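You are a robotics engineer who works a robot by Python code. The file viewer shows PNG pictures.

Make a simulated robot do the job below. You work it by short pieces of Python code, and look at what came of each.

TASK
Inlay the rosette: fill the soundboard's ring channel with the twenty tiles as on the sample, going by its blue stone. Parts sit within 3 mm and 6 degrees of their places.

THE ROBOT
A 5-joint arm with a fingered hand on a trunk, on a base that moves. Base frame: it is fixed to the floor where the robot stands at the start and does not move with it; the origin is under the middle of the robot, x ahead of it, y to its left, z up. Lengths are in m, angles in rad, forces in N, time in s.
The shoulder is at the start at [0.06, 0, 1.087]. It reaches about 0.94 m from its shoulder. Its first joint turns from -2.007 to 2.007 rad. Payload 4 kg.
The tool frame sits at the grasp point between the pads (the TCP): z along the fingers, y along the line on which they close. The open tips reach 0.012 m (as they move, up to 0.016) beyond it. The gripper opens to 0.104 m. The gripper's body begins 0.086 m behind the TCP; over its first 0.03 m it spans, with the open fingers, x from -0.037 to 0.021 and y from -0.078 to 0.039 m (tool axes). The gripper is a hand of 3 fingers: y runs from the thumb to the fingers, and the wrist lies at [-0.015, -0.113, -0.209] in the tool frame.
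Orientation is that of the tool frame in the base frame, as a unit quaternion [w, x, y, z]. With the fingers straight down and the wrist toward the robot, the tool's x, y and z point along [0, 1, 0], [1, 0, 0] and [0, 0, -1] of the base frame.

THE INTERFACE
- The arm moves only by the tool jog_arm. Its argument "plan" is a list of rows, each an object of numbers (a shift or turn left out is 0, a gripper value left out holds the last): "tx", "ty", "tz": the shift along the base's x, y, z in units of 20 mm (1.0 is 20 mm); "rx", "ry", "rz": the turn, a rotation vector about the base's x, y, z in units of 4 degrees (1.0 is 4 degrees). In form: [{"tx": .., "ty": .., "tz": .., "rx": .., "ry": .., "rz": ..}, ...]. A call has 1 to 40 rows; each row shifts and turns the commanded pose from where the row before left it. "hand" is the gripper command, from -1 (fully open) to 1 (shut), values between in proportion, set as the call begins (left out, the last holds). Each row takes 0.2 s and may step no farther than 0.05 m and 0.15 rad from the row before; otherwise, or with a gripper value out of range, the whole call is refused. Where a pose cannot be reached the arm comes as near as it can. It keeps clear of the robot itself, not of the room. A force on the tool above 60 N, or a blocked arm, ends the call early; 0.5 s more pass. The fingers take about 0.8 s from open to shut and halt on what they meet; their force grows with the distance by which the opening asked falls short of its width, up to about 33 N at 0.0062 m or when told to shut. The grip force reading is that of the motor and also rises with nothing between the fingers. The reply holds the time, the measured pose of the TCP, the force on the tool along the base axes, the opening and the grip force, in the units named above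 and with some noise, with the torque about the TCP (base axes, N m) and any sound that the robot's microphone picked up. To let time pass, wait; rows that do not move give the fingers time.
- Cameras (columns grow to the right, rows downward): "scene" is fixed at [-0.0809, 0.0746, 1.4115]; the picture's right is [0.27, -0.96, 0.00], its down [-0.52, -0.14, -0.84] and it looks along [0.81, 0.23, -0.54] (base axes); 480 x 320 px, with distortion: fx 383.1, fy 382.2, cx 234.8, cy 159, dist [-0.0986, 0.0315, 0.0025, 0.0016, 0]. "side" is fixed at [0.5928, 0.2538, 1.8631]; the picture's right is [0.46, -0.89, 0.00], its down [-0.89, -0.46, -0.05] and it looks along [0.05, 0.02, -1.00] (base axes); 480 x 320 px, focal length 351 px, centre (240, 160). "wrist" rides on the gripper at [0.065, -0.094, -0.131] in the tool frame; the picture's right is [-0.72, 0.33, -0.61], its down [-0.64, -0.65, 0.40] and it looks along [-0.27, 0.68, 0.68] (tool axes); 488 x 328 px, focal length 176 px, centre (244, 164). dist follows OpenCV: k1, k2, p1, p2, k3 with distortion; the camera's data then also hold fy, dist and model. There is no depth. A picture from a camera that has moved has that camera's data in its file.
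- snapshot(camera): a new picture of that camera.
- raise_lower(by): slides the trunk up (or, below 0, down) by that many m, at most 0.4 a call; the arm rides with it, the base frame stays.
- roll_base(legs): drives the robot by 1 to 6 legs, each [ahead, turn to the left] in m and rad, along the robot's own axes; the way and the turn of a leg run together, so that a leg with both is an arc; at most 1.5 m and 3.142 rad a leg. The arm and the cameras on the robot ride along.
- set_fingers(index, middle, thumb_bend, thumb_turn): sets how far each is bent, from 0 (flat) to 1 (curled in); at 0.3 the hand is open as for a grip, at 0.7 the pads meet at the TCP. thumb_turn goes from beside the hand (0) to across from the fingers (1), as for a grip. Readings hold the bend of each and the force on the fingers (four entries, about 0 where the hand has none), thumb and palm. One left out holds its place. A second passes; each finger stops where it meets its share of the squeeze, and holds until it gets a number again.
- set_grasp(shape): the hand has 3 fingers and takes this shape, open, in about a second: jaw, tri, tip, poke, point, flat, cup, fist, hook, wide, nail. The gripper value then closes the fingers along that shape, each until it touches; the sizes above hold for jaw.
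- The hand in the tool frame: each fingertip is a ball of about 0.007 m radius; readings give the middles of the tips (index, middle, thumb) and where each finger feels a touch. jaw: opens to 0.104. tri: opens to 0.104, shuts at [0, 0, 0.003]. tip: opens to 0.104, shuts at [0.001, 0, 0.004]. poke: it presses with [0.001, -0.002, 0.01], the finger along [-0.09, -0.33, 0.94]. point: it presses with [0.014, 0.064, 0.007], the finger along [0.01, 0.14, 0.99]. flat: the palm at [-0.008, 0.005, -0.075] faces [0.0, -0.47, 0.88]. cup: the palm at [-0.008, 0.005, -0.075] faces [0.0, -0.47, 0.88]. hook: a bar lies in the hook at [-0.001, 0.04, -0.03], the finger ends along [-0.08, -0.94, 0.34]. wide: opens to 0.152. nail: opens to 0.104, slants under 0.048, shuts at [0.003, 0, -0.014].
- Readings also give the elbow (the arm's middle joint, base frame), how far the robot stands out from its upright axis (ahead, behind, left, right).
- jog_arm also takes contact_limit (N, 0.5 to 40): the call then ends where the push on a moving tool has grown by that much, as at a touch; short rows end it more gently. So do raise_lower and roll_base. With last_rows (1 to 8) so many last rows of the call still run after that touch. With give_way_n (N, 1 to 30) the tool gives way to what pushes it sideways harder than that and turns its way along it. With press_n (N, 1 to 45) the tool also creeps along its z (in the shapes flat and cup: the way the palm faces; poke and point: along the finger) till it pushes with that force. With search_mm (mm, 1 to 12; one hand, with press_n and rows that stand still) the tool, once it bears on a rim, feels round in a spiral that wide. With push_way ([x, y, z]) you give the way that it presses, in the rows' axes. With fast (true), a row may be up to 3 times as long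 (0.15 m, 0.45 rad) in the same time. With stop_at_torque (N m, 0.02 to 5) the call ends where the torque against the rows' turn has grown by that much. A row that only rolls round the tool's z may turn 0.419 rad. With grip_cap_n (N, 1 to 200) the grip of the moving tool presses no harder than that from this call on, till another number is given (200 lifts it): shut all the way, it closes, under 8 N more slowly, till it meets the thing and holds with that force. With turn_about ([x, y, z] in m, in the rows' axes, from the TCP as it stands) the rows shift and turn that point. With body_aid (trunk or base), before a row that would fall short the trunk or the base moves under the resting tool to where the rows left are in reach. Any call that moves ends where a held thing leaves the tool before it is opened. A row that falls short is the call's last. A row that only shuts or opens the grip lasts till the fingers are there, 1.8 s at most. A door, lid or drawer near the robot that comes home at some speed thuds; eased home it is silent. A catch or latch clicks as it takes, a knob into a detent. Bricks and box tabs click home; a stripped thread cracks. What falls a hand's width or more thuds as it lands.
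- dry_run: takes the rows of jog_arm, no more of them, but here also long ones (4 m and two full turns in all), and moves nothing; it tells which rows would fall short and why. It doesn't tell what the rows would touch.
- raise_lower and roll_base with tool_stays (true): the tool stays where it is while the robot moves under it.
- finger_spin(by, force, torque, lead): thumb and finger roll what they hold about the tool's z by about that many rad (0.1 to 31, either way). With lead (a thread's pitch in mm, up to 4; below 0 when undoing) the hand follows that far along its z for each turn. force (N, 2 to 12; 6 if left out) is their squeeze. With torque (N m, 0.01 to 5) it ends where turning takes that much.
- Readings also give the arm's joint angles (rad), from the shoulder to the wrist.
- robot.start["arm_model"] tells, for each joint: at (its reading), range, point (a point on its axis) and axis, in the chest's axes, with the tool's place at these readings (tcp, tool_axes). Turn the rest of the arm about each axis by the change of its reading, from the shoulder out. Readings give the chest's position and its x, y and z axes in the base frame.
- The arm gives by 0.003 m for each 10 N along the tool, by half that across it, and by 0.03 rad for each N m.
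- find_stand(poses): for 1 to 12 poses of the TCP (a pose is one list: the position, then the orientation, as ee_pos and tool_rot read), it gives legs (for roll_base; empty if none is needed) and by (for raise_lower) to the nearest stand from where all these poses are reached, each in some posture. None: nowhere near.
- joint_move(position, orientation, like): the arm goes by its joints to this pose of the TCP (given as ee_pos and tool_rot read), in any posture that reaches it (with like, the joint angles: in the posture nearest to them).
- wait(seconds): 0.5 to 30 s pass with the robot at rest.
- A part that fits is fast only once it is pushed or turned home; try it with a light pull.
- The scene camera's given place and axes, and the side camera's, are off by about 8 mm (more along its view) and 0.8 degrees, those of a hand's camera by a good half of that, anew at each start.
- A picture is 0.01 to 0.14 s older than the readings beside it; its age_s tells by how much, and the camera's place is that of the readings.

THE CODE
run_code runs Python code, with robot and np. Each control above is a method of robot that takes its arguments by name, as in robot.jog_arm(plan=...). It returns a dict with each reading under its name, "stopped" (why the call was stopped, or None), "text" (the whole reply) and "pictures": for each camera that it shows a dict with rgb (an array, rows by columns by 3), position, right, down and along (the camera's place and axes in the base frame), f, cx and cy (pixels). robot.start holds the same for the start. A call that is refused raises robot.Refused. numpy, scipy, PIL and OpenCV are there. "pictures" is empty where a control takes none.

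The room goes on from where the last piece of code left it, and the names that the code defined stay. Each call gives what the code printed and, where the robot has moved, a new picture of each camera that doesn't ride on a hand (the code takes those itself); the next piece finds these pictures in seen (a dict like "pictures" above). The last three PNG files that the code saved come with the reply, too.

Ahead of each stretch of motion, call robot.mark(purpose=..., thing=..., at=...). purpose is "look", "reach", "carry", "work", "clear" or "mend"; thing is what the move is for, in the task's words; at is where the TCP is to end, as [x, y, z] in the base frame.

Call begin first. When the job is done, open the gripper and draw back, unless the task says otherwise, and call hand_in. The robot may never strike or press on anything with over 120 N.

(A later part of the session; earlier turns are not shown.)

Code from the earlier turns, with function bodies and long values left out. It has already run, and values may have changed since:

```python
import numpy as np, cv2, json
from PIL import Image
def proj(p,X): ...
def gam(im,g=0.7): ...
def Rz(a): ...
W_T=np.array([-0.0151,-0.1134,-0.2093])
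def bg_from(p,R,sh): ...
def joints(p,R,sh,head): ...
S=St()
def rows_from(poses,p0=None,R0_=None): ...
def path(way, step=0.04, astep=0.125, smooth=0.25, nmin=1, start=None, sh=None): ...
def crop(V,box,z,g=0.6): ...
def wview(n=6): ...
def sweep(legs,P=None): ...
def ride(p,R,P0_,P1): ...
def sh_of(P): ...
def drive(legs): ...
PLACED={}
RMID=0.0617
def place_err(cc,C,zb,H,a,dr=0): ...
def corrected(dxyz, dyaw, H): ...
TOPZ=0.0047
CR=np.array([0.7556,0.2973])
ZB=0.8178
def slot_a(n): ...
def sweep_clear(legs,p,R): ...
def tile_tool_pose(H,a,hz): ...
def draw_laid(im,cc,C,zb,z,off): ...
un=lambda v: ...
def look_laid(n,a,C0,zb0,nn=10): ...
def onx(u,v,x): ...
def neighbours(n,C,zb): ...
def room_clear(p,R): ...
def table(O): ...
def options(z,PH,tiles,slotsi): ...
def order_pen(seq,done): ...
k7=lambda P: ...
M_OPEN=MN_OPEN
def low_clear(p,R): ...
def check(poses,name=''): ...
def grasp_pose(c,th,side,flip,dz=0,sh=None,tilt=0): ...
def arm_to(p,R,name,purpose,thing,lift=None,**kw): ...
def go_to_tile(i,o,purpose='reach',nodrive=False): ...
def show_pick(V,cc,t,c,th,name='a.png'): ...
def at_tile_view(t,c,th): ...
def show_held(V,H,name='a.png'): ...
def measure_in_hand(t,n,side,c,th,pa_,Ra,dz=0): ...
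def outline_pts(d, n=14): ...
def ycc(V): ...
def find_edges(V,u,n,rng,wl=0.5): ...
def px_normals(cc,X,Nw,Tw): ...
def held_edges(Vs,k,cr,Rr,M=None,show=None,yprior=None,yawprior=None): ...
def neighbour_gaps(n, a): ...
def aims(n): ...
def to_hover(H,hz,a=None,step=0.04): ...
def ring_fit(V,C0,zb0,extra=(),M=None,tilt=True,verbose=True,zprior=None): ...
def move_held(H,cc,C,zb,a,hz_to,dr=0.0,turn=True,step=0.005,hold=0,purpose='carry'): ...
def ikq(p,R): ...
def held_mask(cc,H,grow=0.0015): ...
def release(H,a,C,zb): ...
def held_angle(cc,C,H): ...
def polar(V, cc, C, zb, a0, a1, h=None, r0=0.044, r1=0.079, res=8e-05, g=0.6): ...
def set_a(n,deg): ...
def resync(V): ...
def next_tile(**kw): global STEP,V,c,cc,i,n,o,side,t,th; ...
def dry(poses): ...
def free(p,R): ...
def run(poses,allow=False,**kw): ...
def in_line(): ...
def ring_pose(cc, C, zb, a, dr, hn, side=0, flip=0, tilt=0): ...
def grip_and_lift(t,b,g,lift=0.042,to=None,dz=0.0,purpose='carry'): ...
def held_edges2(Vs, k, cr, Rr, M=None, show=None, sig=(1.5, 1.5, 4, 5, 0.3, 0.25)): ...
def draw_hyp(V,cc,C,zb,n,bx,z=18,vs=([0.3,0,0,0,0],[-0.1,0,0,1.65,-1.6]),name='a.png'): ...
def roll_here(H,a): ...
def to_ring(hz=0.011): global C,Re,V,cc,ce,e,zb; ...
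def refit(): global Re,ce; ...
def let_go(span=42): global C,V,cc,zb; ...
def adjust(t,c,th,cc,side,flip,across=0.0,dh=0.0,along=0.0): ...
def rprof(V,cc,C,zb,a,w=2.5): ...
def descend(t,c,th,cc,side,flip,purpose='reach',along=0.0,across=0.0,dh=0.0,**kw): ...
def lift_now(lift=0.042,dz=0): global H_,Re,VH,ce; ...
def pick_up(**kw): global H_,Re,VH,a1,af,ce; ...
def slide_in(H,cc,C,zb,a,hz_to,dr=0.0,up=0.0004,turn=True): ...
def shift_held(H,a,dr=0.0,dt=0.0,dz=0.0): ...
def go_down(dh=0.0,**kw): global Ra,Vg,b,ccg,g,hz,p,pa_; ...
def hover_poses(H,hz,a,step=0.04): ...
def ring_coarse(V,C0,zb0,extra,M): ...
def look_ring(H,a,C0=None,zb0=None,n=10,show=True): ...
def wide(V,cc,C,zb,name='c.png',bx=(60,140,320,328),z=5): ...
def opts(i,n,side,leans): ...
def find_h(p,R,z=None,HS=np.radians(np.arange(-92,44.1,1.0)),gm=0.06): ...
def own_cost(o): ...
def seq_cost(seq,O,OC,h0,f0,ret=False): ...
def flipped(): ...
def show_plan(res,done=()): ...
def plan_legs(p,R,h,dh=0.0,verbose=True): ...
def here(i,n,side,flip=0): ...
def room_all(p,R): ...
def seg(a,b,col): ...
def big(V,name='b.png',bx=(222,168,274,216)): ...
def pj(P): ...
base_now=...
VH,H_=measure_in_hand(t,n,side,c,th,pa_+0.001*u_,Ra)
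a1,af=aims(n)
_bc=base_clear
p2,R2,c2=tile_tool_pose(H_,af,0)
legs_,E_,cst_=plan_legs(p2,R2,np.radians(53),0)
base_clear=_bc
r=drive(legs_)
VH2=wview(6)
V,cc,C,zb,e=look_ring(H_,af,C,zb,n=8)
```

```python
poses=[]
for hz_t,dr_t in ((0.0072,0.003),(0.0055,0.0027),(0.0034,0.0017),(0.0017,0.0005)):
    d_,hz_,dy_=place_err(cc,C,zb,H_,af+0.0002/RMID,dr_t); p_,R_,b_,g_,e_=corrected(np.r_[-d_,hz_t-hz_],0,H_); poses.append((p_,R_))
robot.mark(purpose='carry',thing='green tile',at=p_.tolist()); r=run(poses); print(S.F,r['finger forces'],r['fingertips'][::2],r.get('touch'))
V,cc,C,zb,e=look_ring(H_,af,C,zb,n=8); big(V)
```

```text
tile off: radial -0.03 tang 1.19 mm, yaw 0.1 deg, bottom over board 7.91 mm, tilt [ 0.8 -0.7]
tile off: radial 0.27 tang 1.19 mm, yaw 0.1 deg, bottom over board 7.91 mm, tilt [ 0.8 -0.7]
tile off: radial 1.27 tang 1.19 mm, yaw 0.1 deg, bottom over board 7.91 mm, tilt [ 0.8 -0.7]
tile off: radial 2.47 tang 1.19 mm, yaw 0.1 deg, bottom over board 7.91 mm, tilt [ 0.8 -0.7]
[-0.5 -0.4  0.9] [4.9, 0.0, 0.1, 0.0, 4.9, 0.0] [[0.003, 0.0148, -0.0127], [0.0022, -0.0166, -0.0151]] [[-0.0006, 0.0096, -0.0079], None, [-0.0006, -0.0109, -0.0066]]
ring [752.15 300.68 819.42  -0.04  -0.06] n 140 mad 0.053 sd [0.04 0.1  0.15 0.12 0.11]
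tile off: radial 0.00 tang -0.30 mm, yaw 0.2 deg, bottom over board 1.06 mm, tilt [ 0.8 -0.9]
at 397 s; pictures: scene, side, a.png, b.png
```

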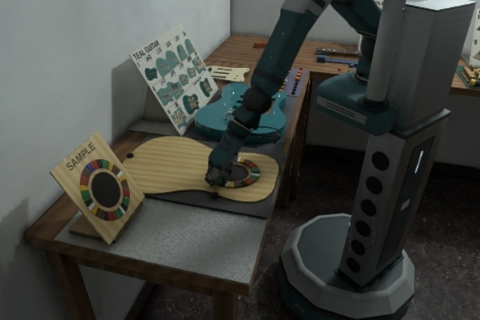

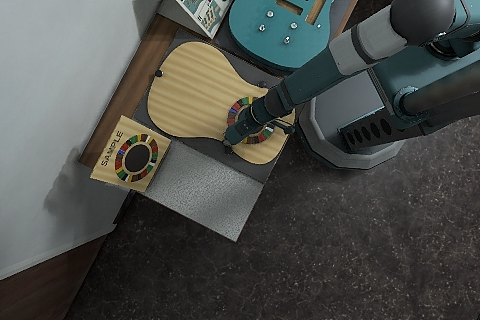

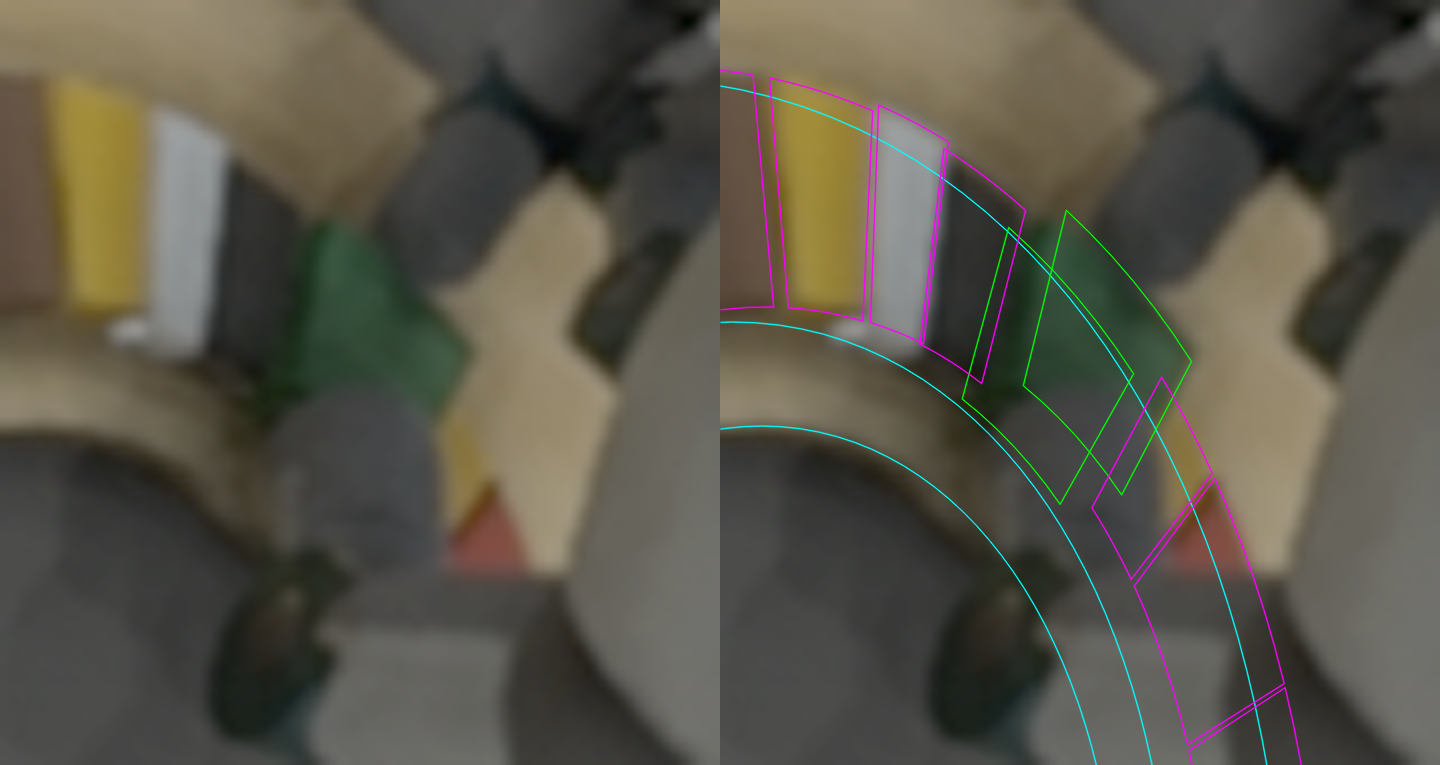

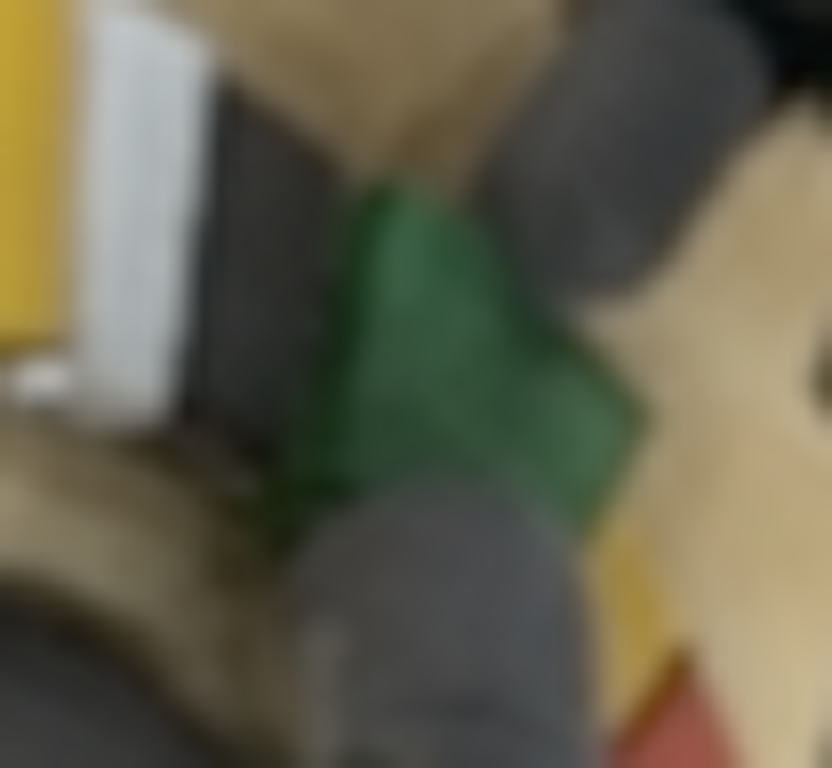

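```python
move_held(H_,cc,C,zb,af+0.0001/RMID,-0.002,dr=0.0001,turn=False); V,cc,C,zb,e=look_ring(H_,af,C,zb,n=8); big(V)
```

```text
tile off: radial -0.10 tang -0.40 mm, yaw 0.1 deg, bottom over board 1.06 mm, tilt [ 0.8 -0.9]
moved 3 rows; F [0.5 0.  0.2] [5.2, 0.0, 0.1, 0.0, 5.3, 0.0] [[0.003, 0.0148, -0.0127], [0.0022, -0.0166, -0.0151]] [[-0.0012, 0.0098, -0.0091], None, [-0.0009, -0.0115, -0.0085]]
ring [753.73 299.94 819.68  -0.19  -0.02] n 135 mad 0.058 sd [0.05 0.13 0.15 0.15 0.11]
tile off: radial 0.04 tang 0.43 mm, yaw 0.3 deg, bottom over board -2.06 mm, tilt [ 0.8 -0.9]
at 398 s; pictures: scene, side, a.png, b.png
```

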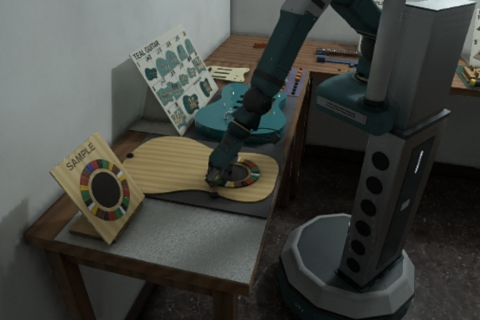

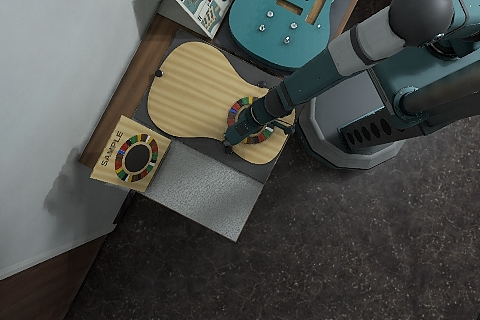

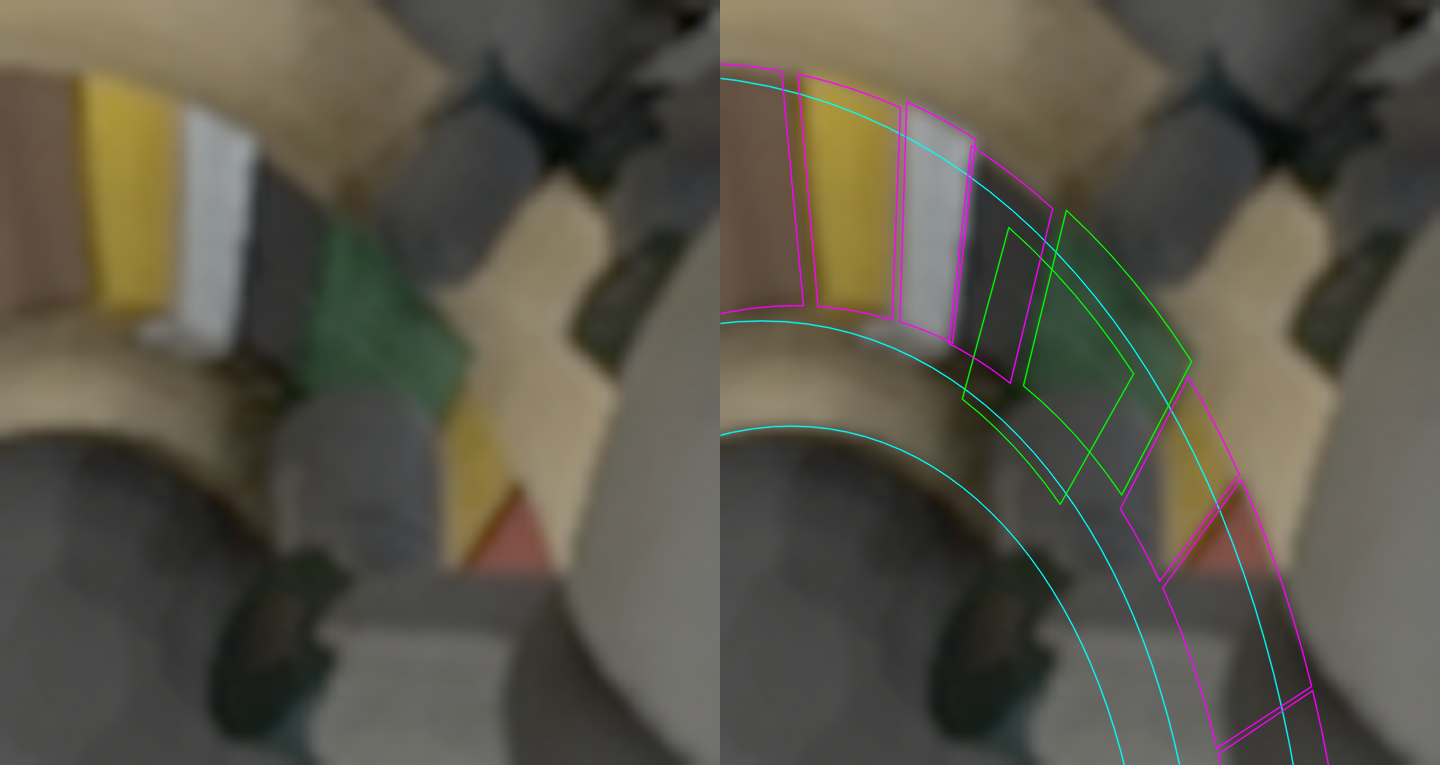

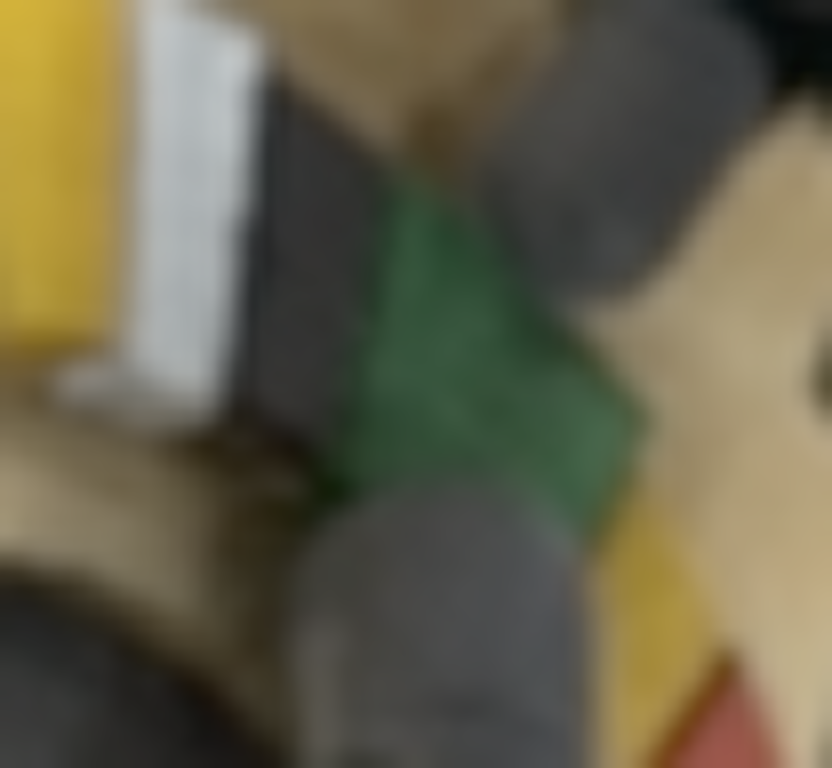

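```python
let_go(span=55); wide(V,cc,C,zb,name='c.png')
```

```text
opened [ 0.4  0.4 -0.3] [0.0, 0.1, 0.1, 0.1, 0.0, 0.0]
ring [753.82 299.88 819.53  -0.2    0.03] n 136 mad 0.05 sd [0.04 0.12 0.14 0.14 0.1 ]
laid at -204.9 (nominal -205.1)
at 399 s; pictures: scene, side, a.png, b.png, c.png
```

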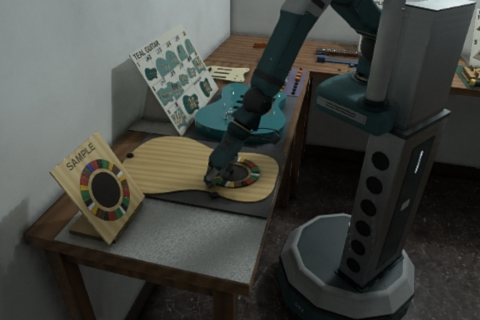

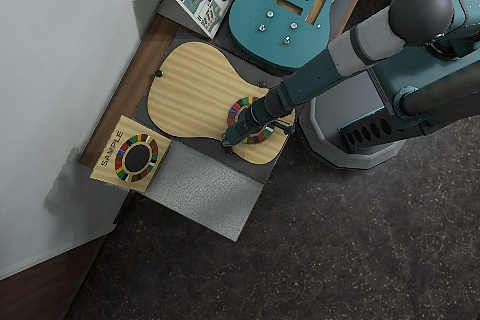

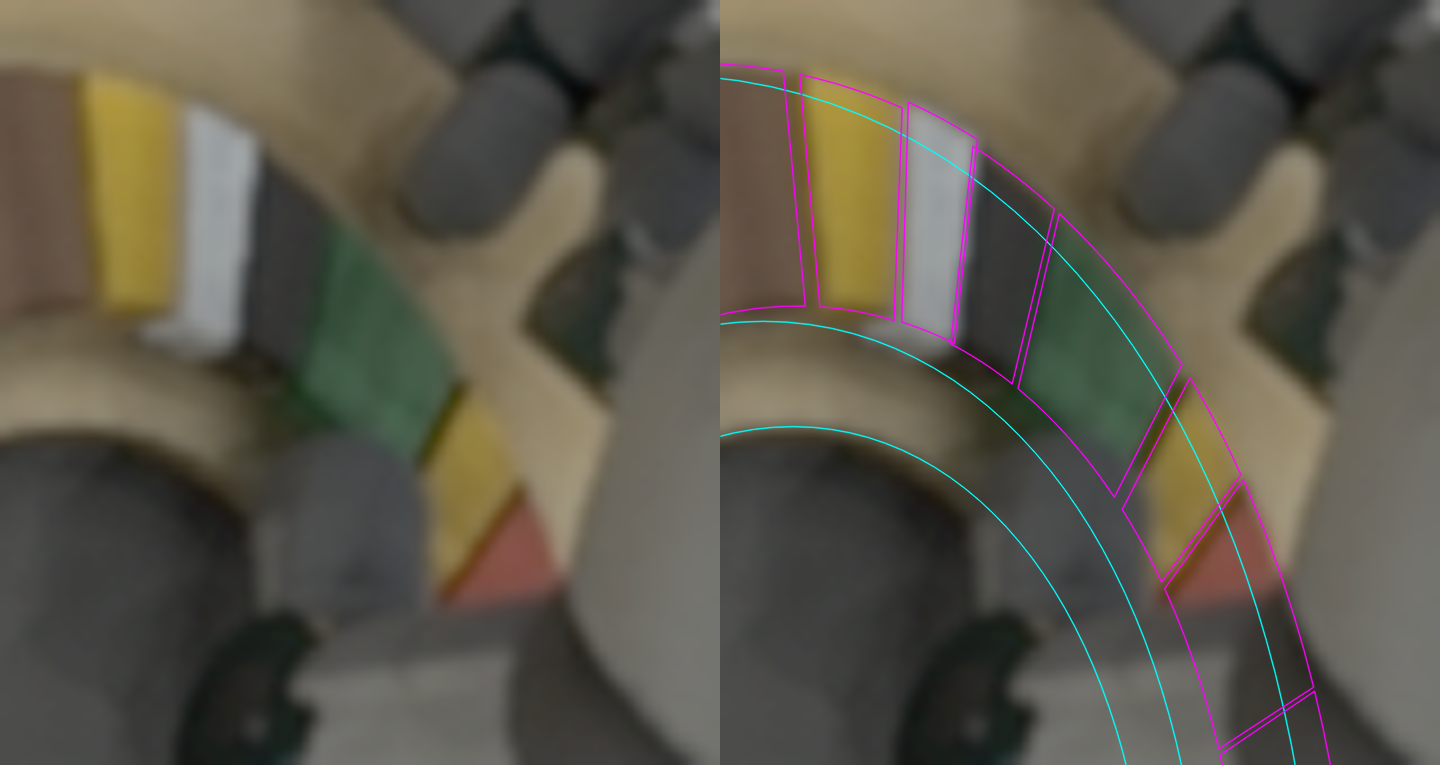

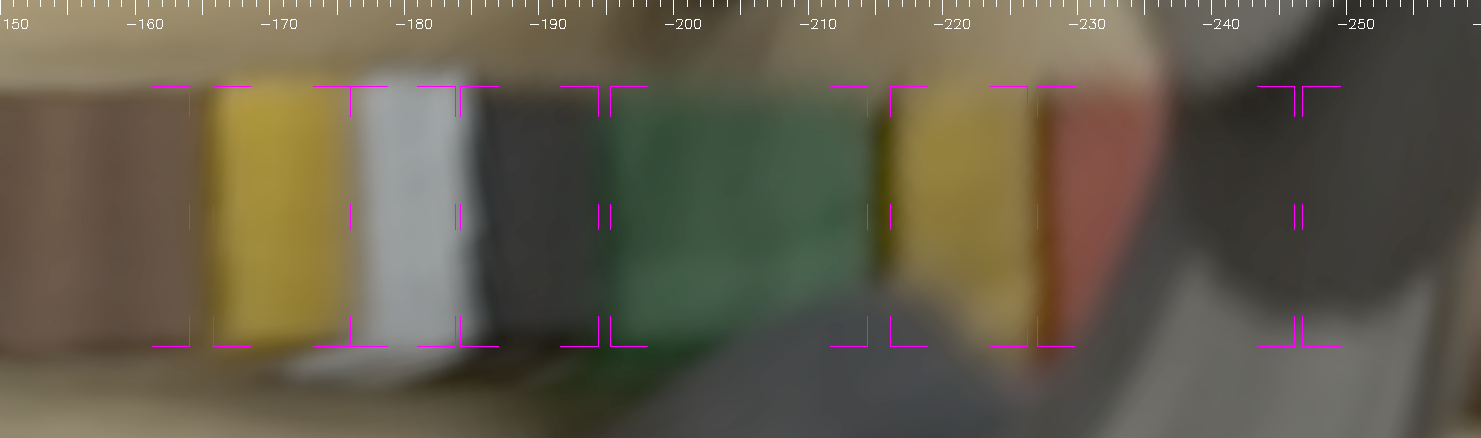

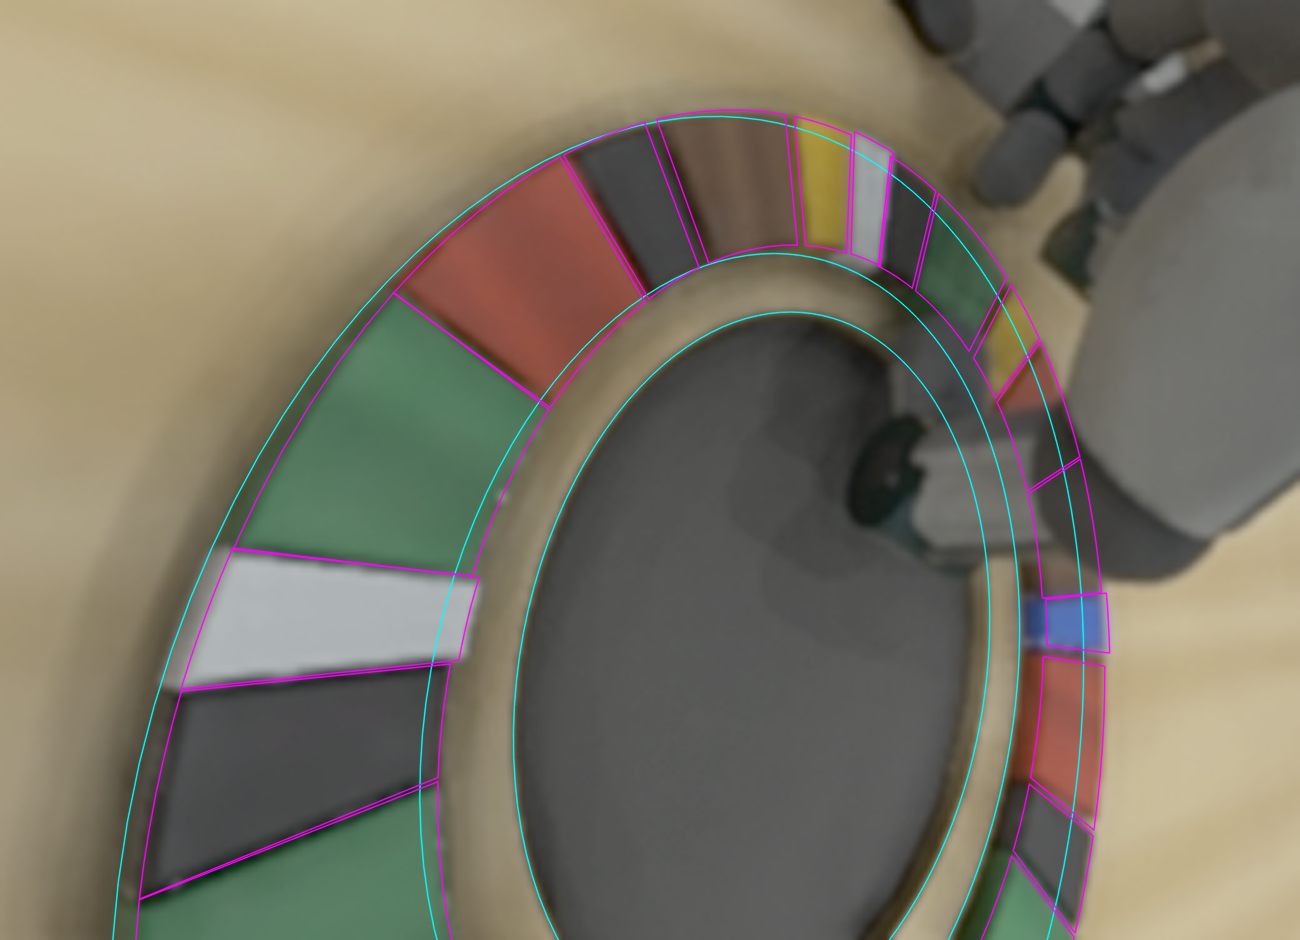

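```python
print(M_OPEN.shape)
A_=np.linspace(0,2*np.pi,72,endpoint=False); RP=np.vstack([np.c_[C[0]+r_*np.cos(A_),C[1]+r_*np.sin(A_),np.full(72,zb+TOPZ)] for r_ in(0.05,0.0617,0.074)])
w_=(S.cp+S.cR@W_T)[:2]-S.sh[:2]; w_/=np.linalg.norm(w_)
for up_ in (0.04,0.055,0.07,0.09,0.11):
    row=[]
    for back_ in (0,0.02,0.04,0.06,0.08):
        uv=proj(cc,RP-np.r_[-back_*w_,up_]); ins=(uv[:,0]>2)&(uv[:,0]<485)&(uv[:,1]>2)&(uv[:,1]<325)
        vis=np.zeros(len(uv),bool); vis[ins]=M_OPEN[uv[ins,1].astype(int),uv[ins,0].astype(int)]>.7
        row.append('%3d%% %3dx%3d'%(100*vis.mean(),np.ptp(uv[:,0]),np.ptp(uv[:,1])))
    print(up_,row)
```

```text
(328, 488)
0.04 [' 63% 188x238', ' 72% 150x199', ' 82% 124x171', ' 83% 105x150', ' 71%  91x134']
0.055 [' 70% 182x220', ' 78% 148x186', ' 82% 123x162', ' 81% 105x143', ' 78%  91x129']
0.07 [' 76% 176x205', ' 89% 145x175', ' 87% 122x154', ' 81% 105x137', ' 79%  92x124']
0.09 [' 81% 169x188', ' 94% 141x163', ' 97% 120x144', ' 92% 104x129', ' 85%  91x117']
0.11 [' 85% 163x173', ' 96% 138x152', '100% 118x136', ' 98% 103x123', ' 95%  91x112']
at 399 s; pictures: none, as the robot has not moved
```

```python
resync(V); b0,g0,_=bg_from(S.cp,S.cR,S.sh); pe=S.cp+np.r_[-0.038*w_,0.11]
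poses=path([(S.cp+[0,0,0.035],b0,g0),(pe,b0,g0)],step=0.025,smooth=0.3); check(poses,'clear')
robot.mark(purpose='clear',thing='green tile',at=pe.tolist()); r=run(poses); print(S.F,r['finger forces'])
VF=wview(24); C0_,zb0_=ring_coarse(VF,CR,ZB,(),M_OPEN); Cf,zbf,ccf=ring_fit(VF,C0_,zb0_,(),M=M_OPEN)
uv=proj(ccf,np.c_[Cf[0]+0.082*np.cos(A_),Cf[1]+0.082*np.sin(A_),np.full(72,zbf)]); bx=(int(uv[:,0].min()),int(uv[:,1].min()),int(uv[:,0].max())+1,min(328,int(uv[:,1].max())+1)); print(bx)
im=crop(VF,bx,6); im2=im.copy(); draw_laid(im2,ccf,Cf,zbf,6,bx[:2]); Image.fromarray(np.hstack([im,im2])).save('a.png')
```

```text
clear rows 6 room 0.093 low 0.040 joint margin 0.27
[-0.5 -0.3  0.3] [0.0, 0.1, 0.0, 0.0, 0.0, 0.0]
ring [751.94 301.37 817.59  -0.04   0.19] n 243 mad 0.06 sd [0.36 0.22 0.22 0.14 0.19]
(89, 168, 224, 320)
at 401 s; pictures: scene, side, a.png
```

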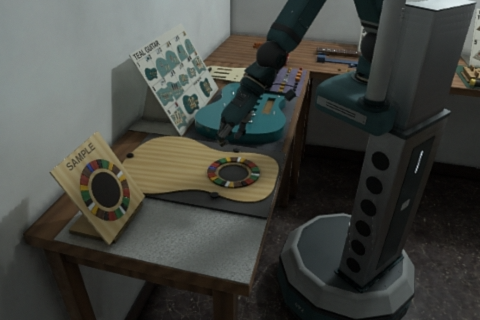

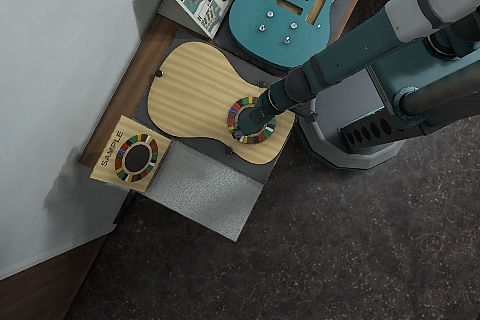

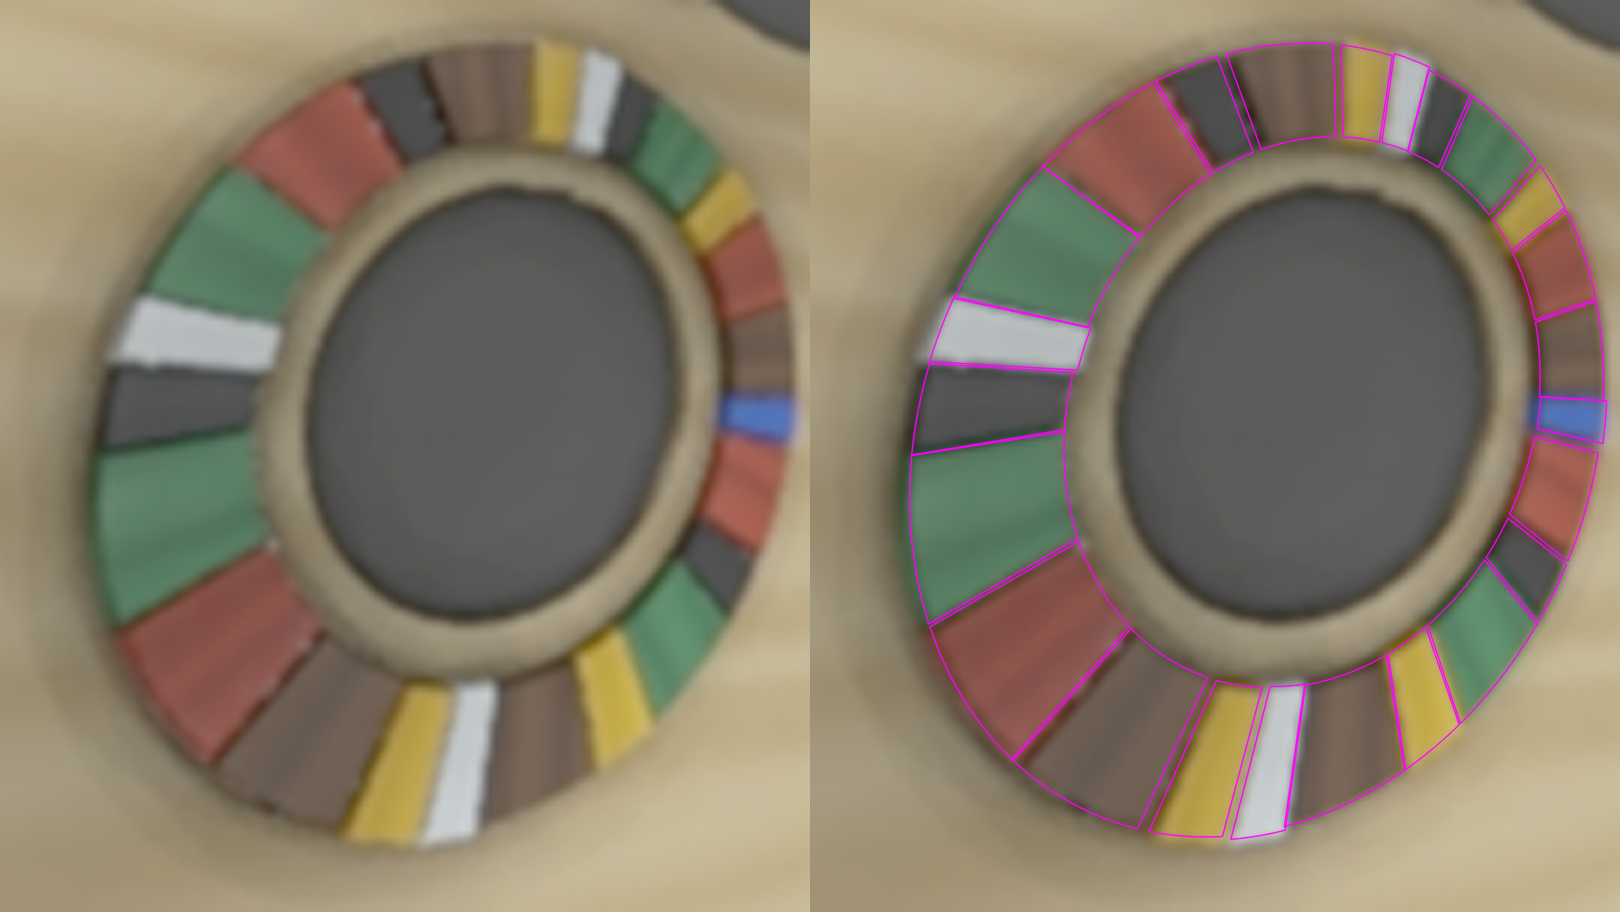

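```python
_P=PLACED; PLACED={k:dict(a=slot_a(k)) for k in range(20)}
try:
    rows=[polar(VF,ccf,Cf,zbf,a_,a_-110,res=0.0001,r0=0.047,r1=0.077)[0] for a_ in (100,10,-80,-170)]
finally: PLACED=_P
w_=min(x.shape[1] for x in rows); Image.fromarray(np.vstack([x[:,:w_] for x in rows])).save('a.png')
fr=np.mean([robot.snapshot(camera='scene')['pictures']['scene']['rgb'].astype(np.float32) for _ in range(24)],0)
c1=cv2.resize(fr[148:196,198:272],None,fx=12,fy=12,interpolation=cv2.INTER_CUBIC); c2=cv2.resize(fr[150:230,70:140],None,fx=7.2,fy=7.2,interpolation=cv2.INTER_CUBIC)
Image.fromarray(gam(np.clip(np.hstack([c1,c2[:c1.shape[0]]])*1.25,0,255).astype(np.uint8),0.7)).save('b.png')
```

```text
at 401 s; pictures: a.png, b.png
```

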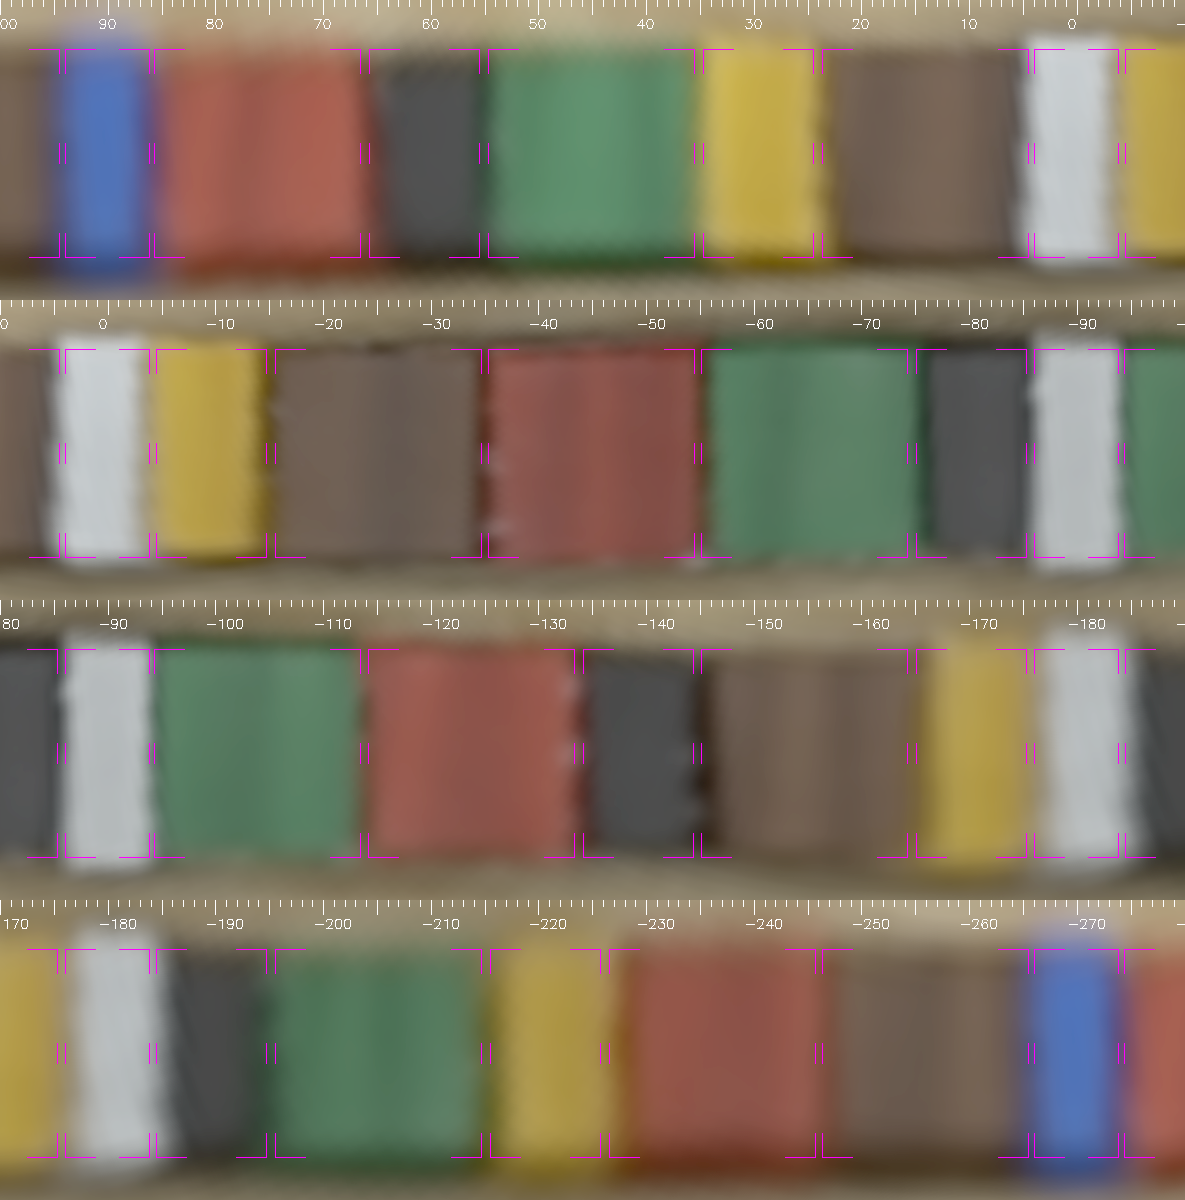

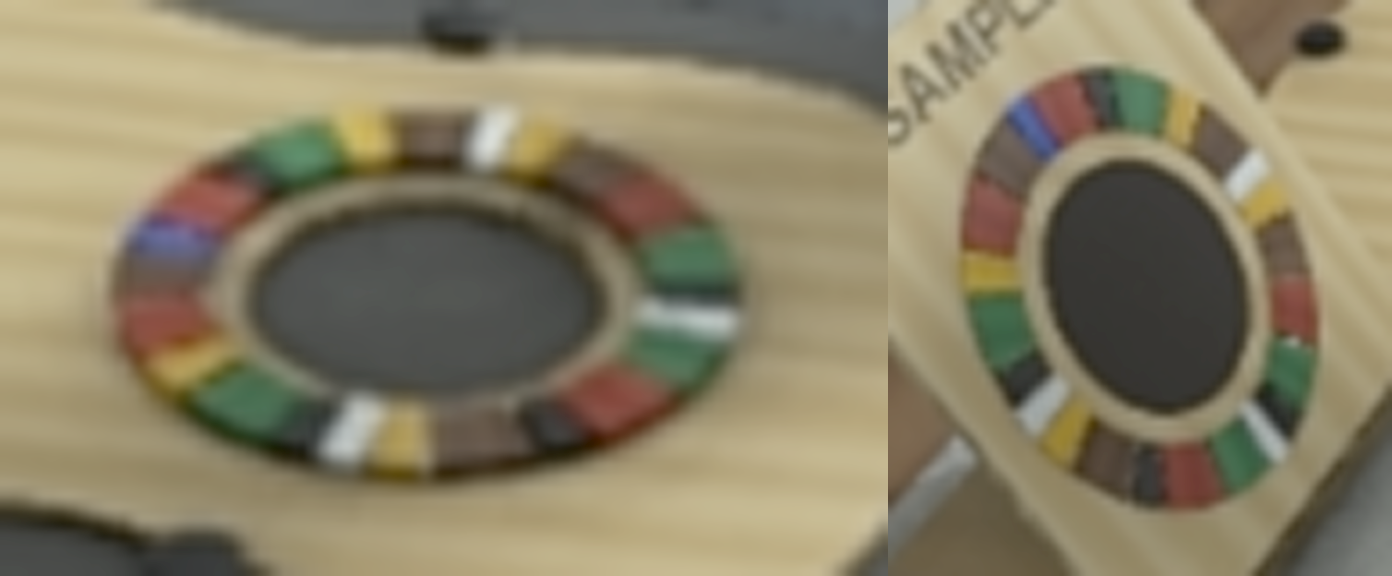

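```python
w2=(S.cp+S.cR@W_T)[:2]-S.sh[:2]; w2/=np.linalg.norm(w2); b0,g0,_=bg_from(S.cp,S.cR,S.sh); pe=S.cp+np.r_[-0.09*w2,0.07]
poses=path([(pe,b0,g0)],step=0.03); check(poses,'clear'); dr_=robot.dry_run(plan=rows_from(poses))['text']; print(dr_[:80]); assert 'every row' in dr_
robot.mark(purpose='clear',thing='soundboard',at=pe.tolist()); r=run(poses,hand=-1); print(r['text'][:600])
```

```text
clear rows 5 room 0.106 low 0.146 joint margin 0.27
every row is in reach
fingertips at the last pose, as now bent (base frame): [[0
clock: 402.0
ee_pos: [0.7942, 0.242, 0.9915]
tool_rot: [0.085, -0.536, 0.836, 0.075]
wrist_force: [-0.6, -0.2, -0.3]
wrist_torque: [0.03, -0.02, -0.03]
grip_width: 0.0981
finger_force: 0.1
shape: nail
bend: [0.31, 0.93, 0.3, 0.97]
finger forces: [0.0, 0.0, 0.0, 0.1, 0.0, 0.1]
fingertips: [[0.0, 0.0582, 0.0021], [-0.0087, -0.0051, -0.0471], [-0.0006, -0.0603, 0.0012]]
joint angles: [-1.518, 0.099, 0.0, 2.264, 0.0, 0.068, -0.346]
elbow: [1.1011, -0.0157, 1.4213]
joints allow a turn about the tool's z of: [0.0, 0.0]
trunk travel left (down, up): [-0.6, 0.39]
robot x, y, heading: [1.121, -0.1082,
at 402 s; pictures: scene, side
```

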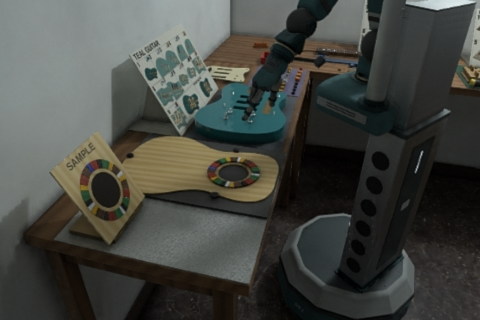

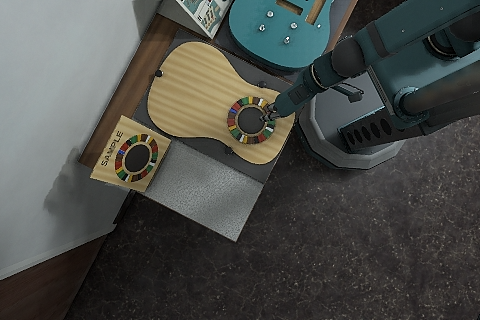

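```python
rows=[]
for cam in ('scene','side'):
    a_=robot.start['pictures'][cam]['rgb']; b_=np.mean([robot.snapshot(camera=cam)['pictures'][cam]['rgb'].astype(np.float32) for _ in range(6)],0).astype(np.uint8)
    sl=(slice(20,300),slice(10,340)) if cam=='scene' else (slice(0,260),slice(50,380))
    rows.append(np.hstack([cv2.resize(x[sl],None,fx=2.2,fy=2.2,interpolation=cv2.INTER_CUBIC) for x in (a_,b_)]))
Image.fromarray(np.vstack(rows)).save('a.png')
```

```text
at 402 s; pictures: a.png
```

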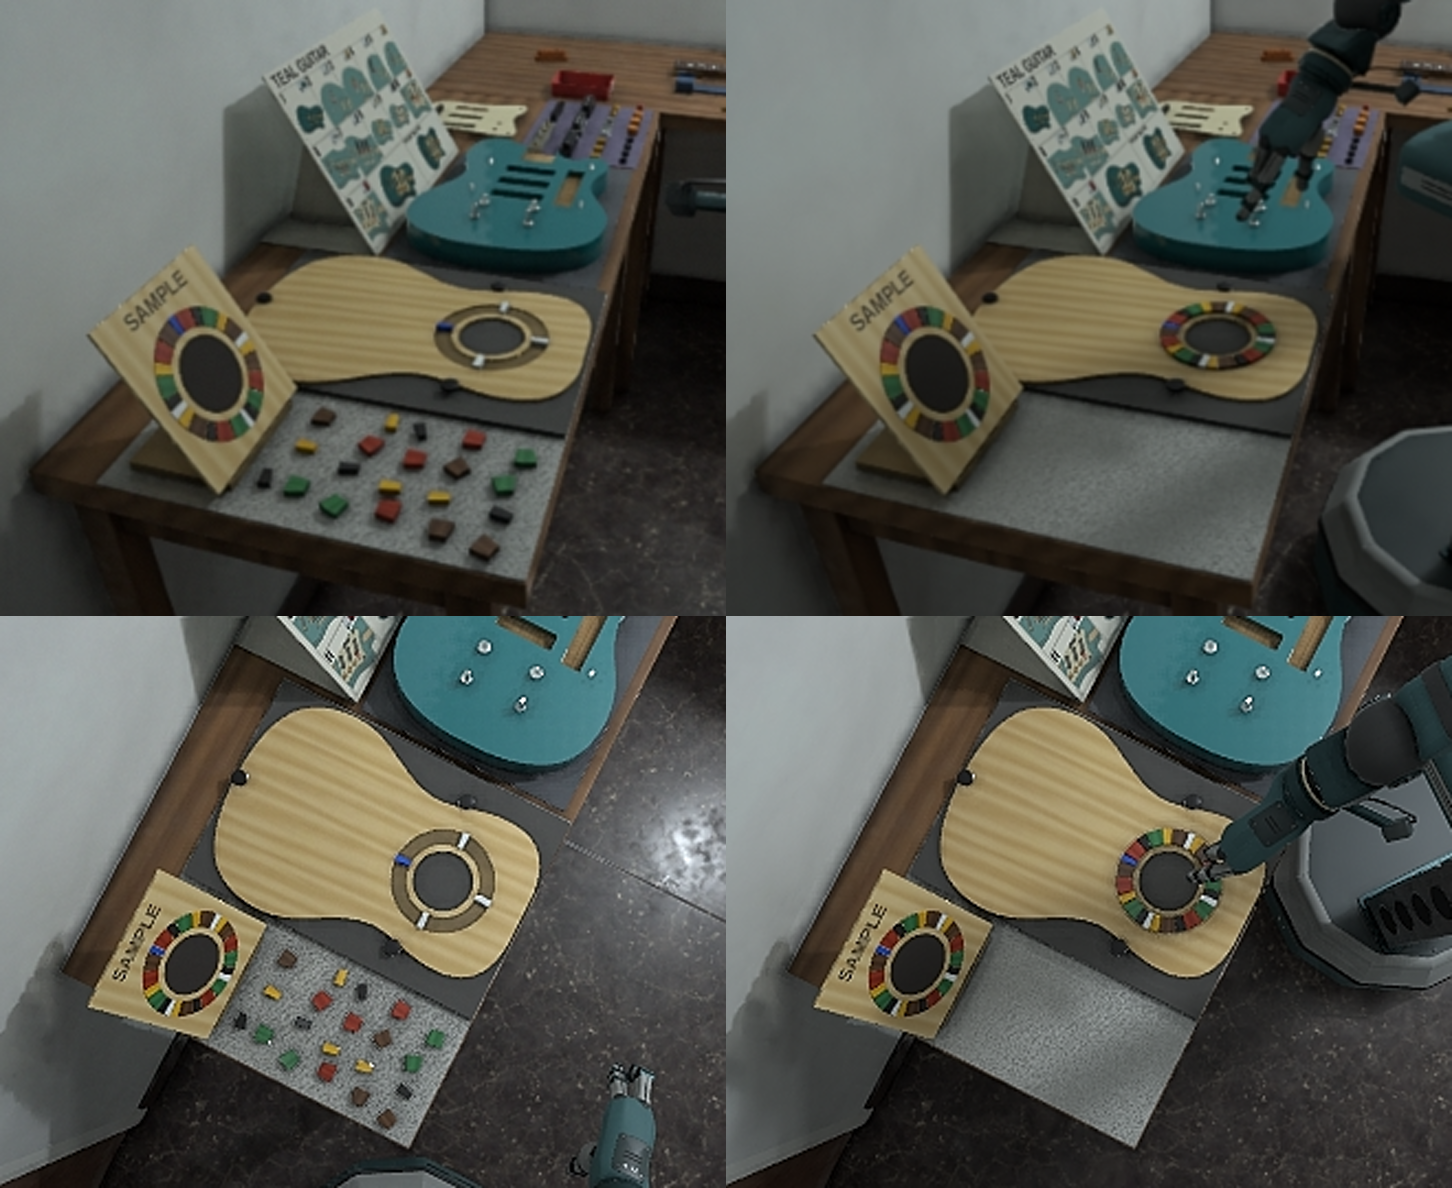

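Request:
hand_in()

```text
Handed in.
```

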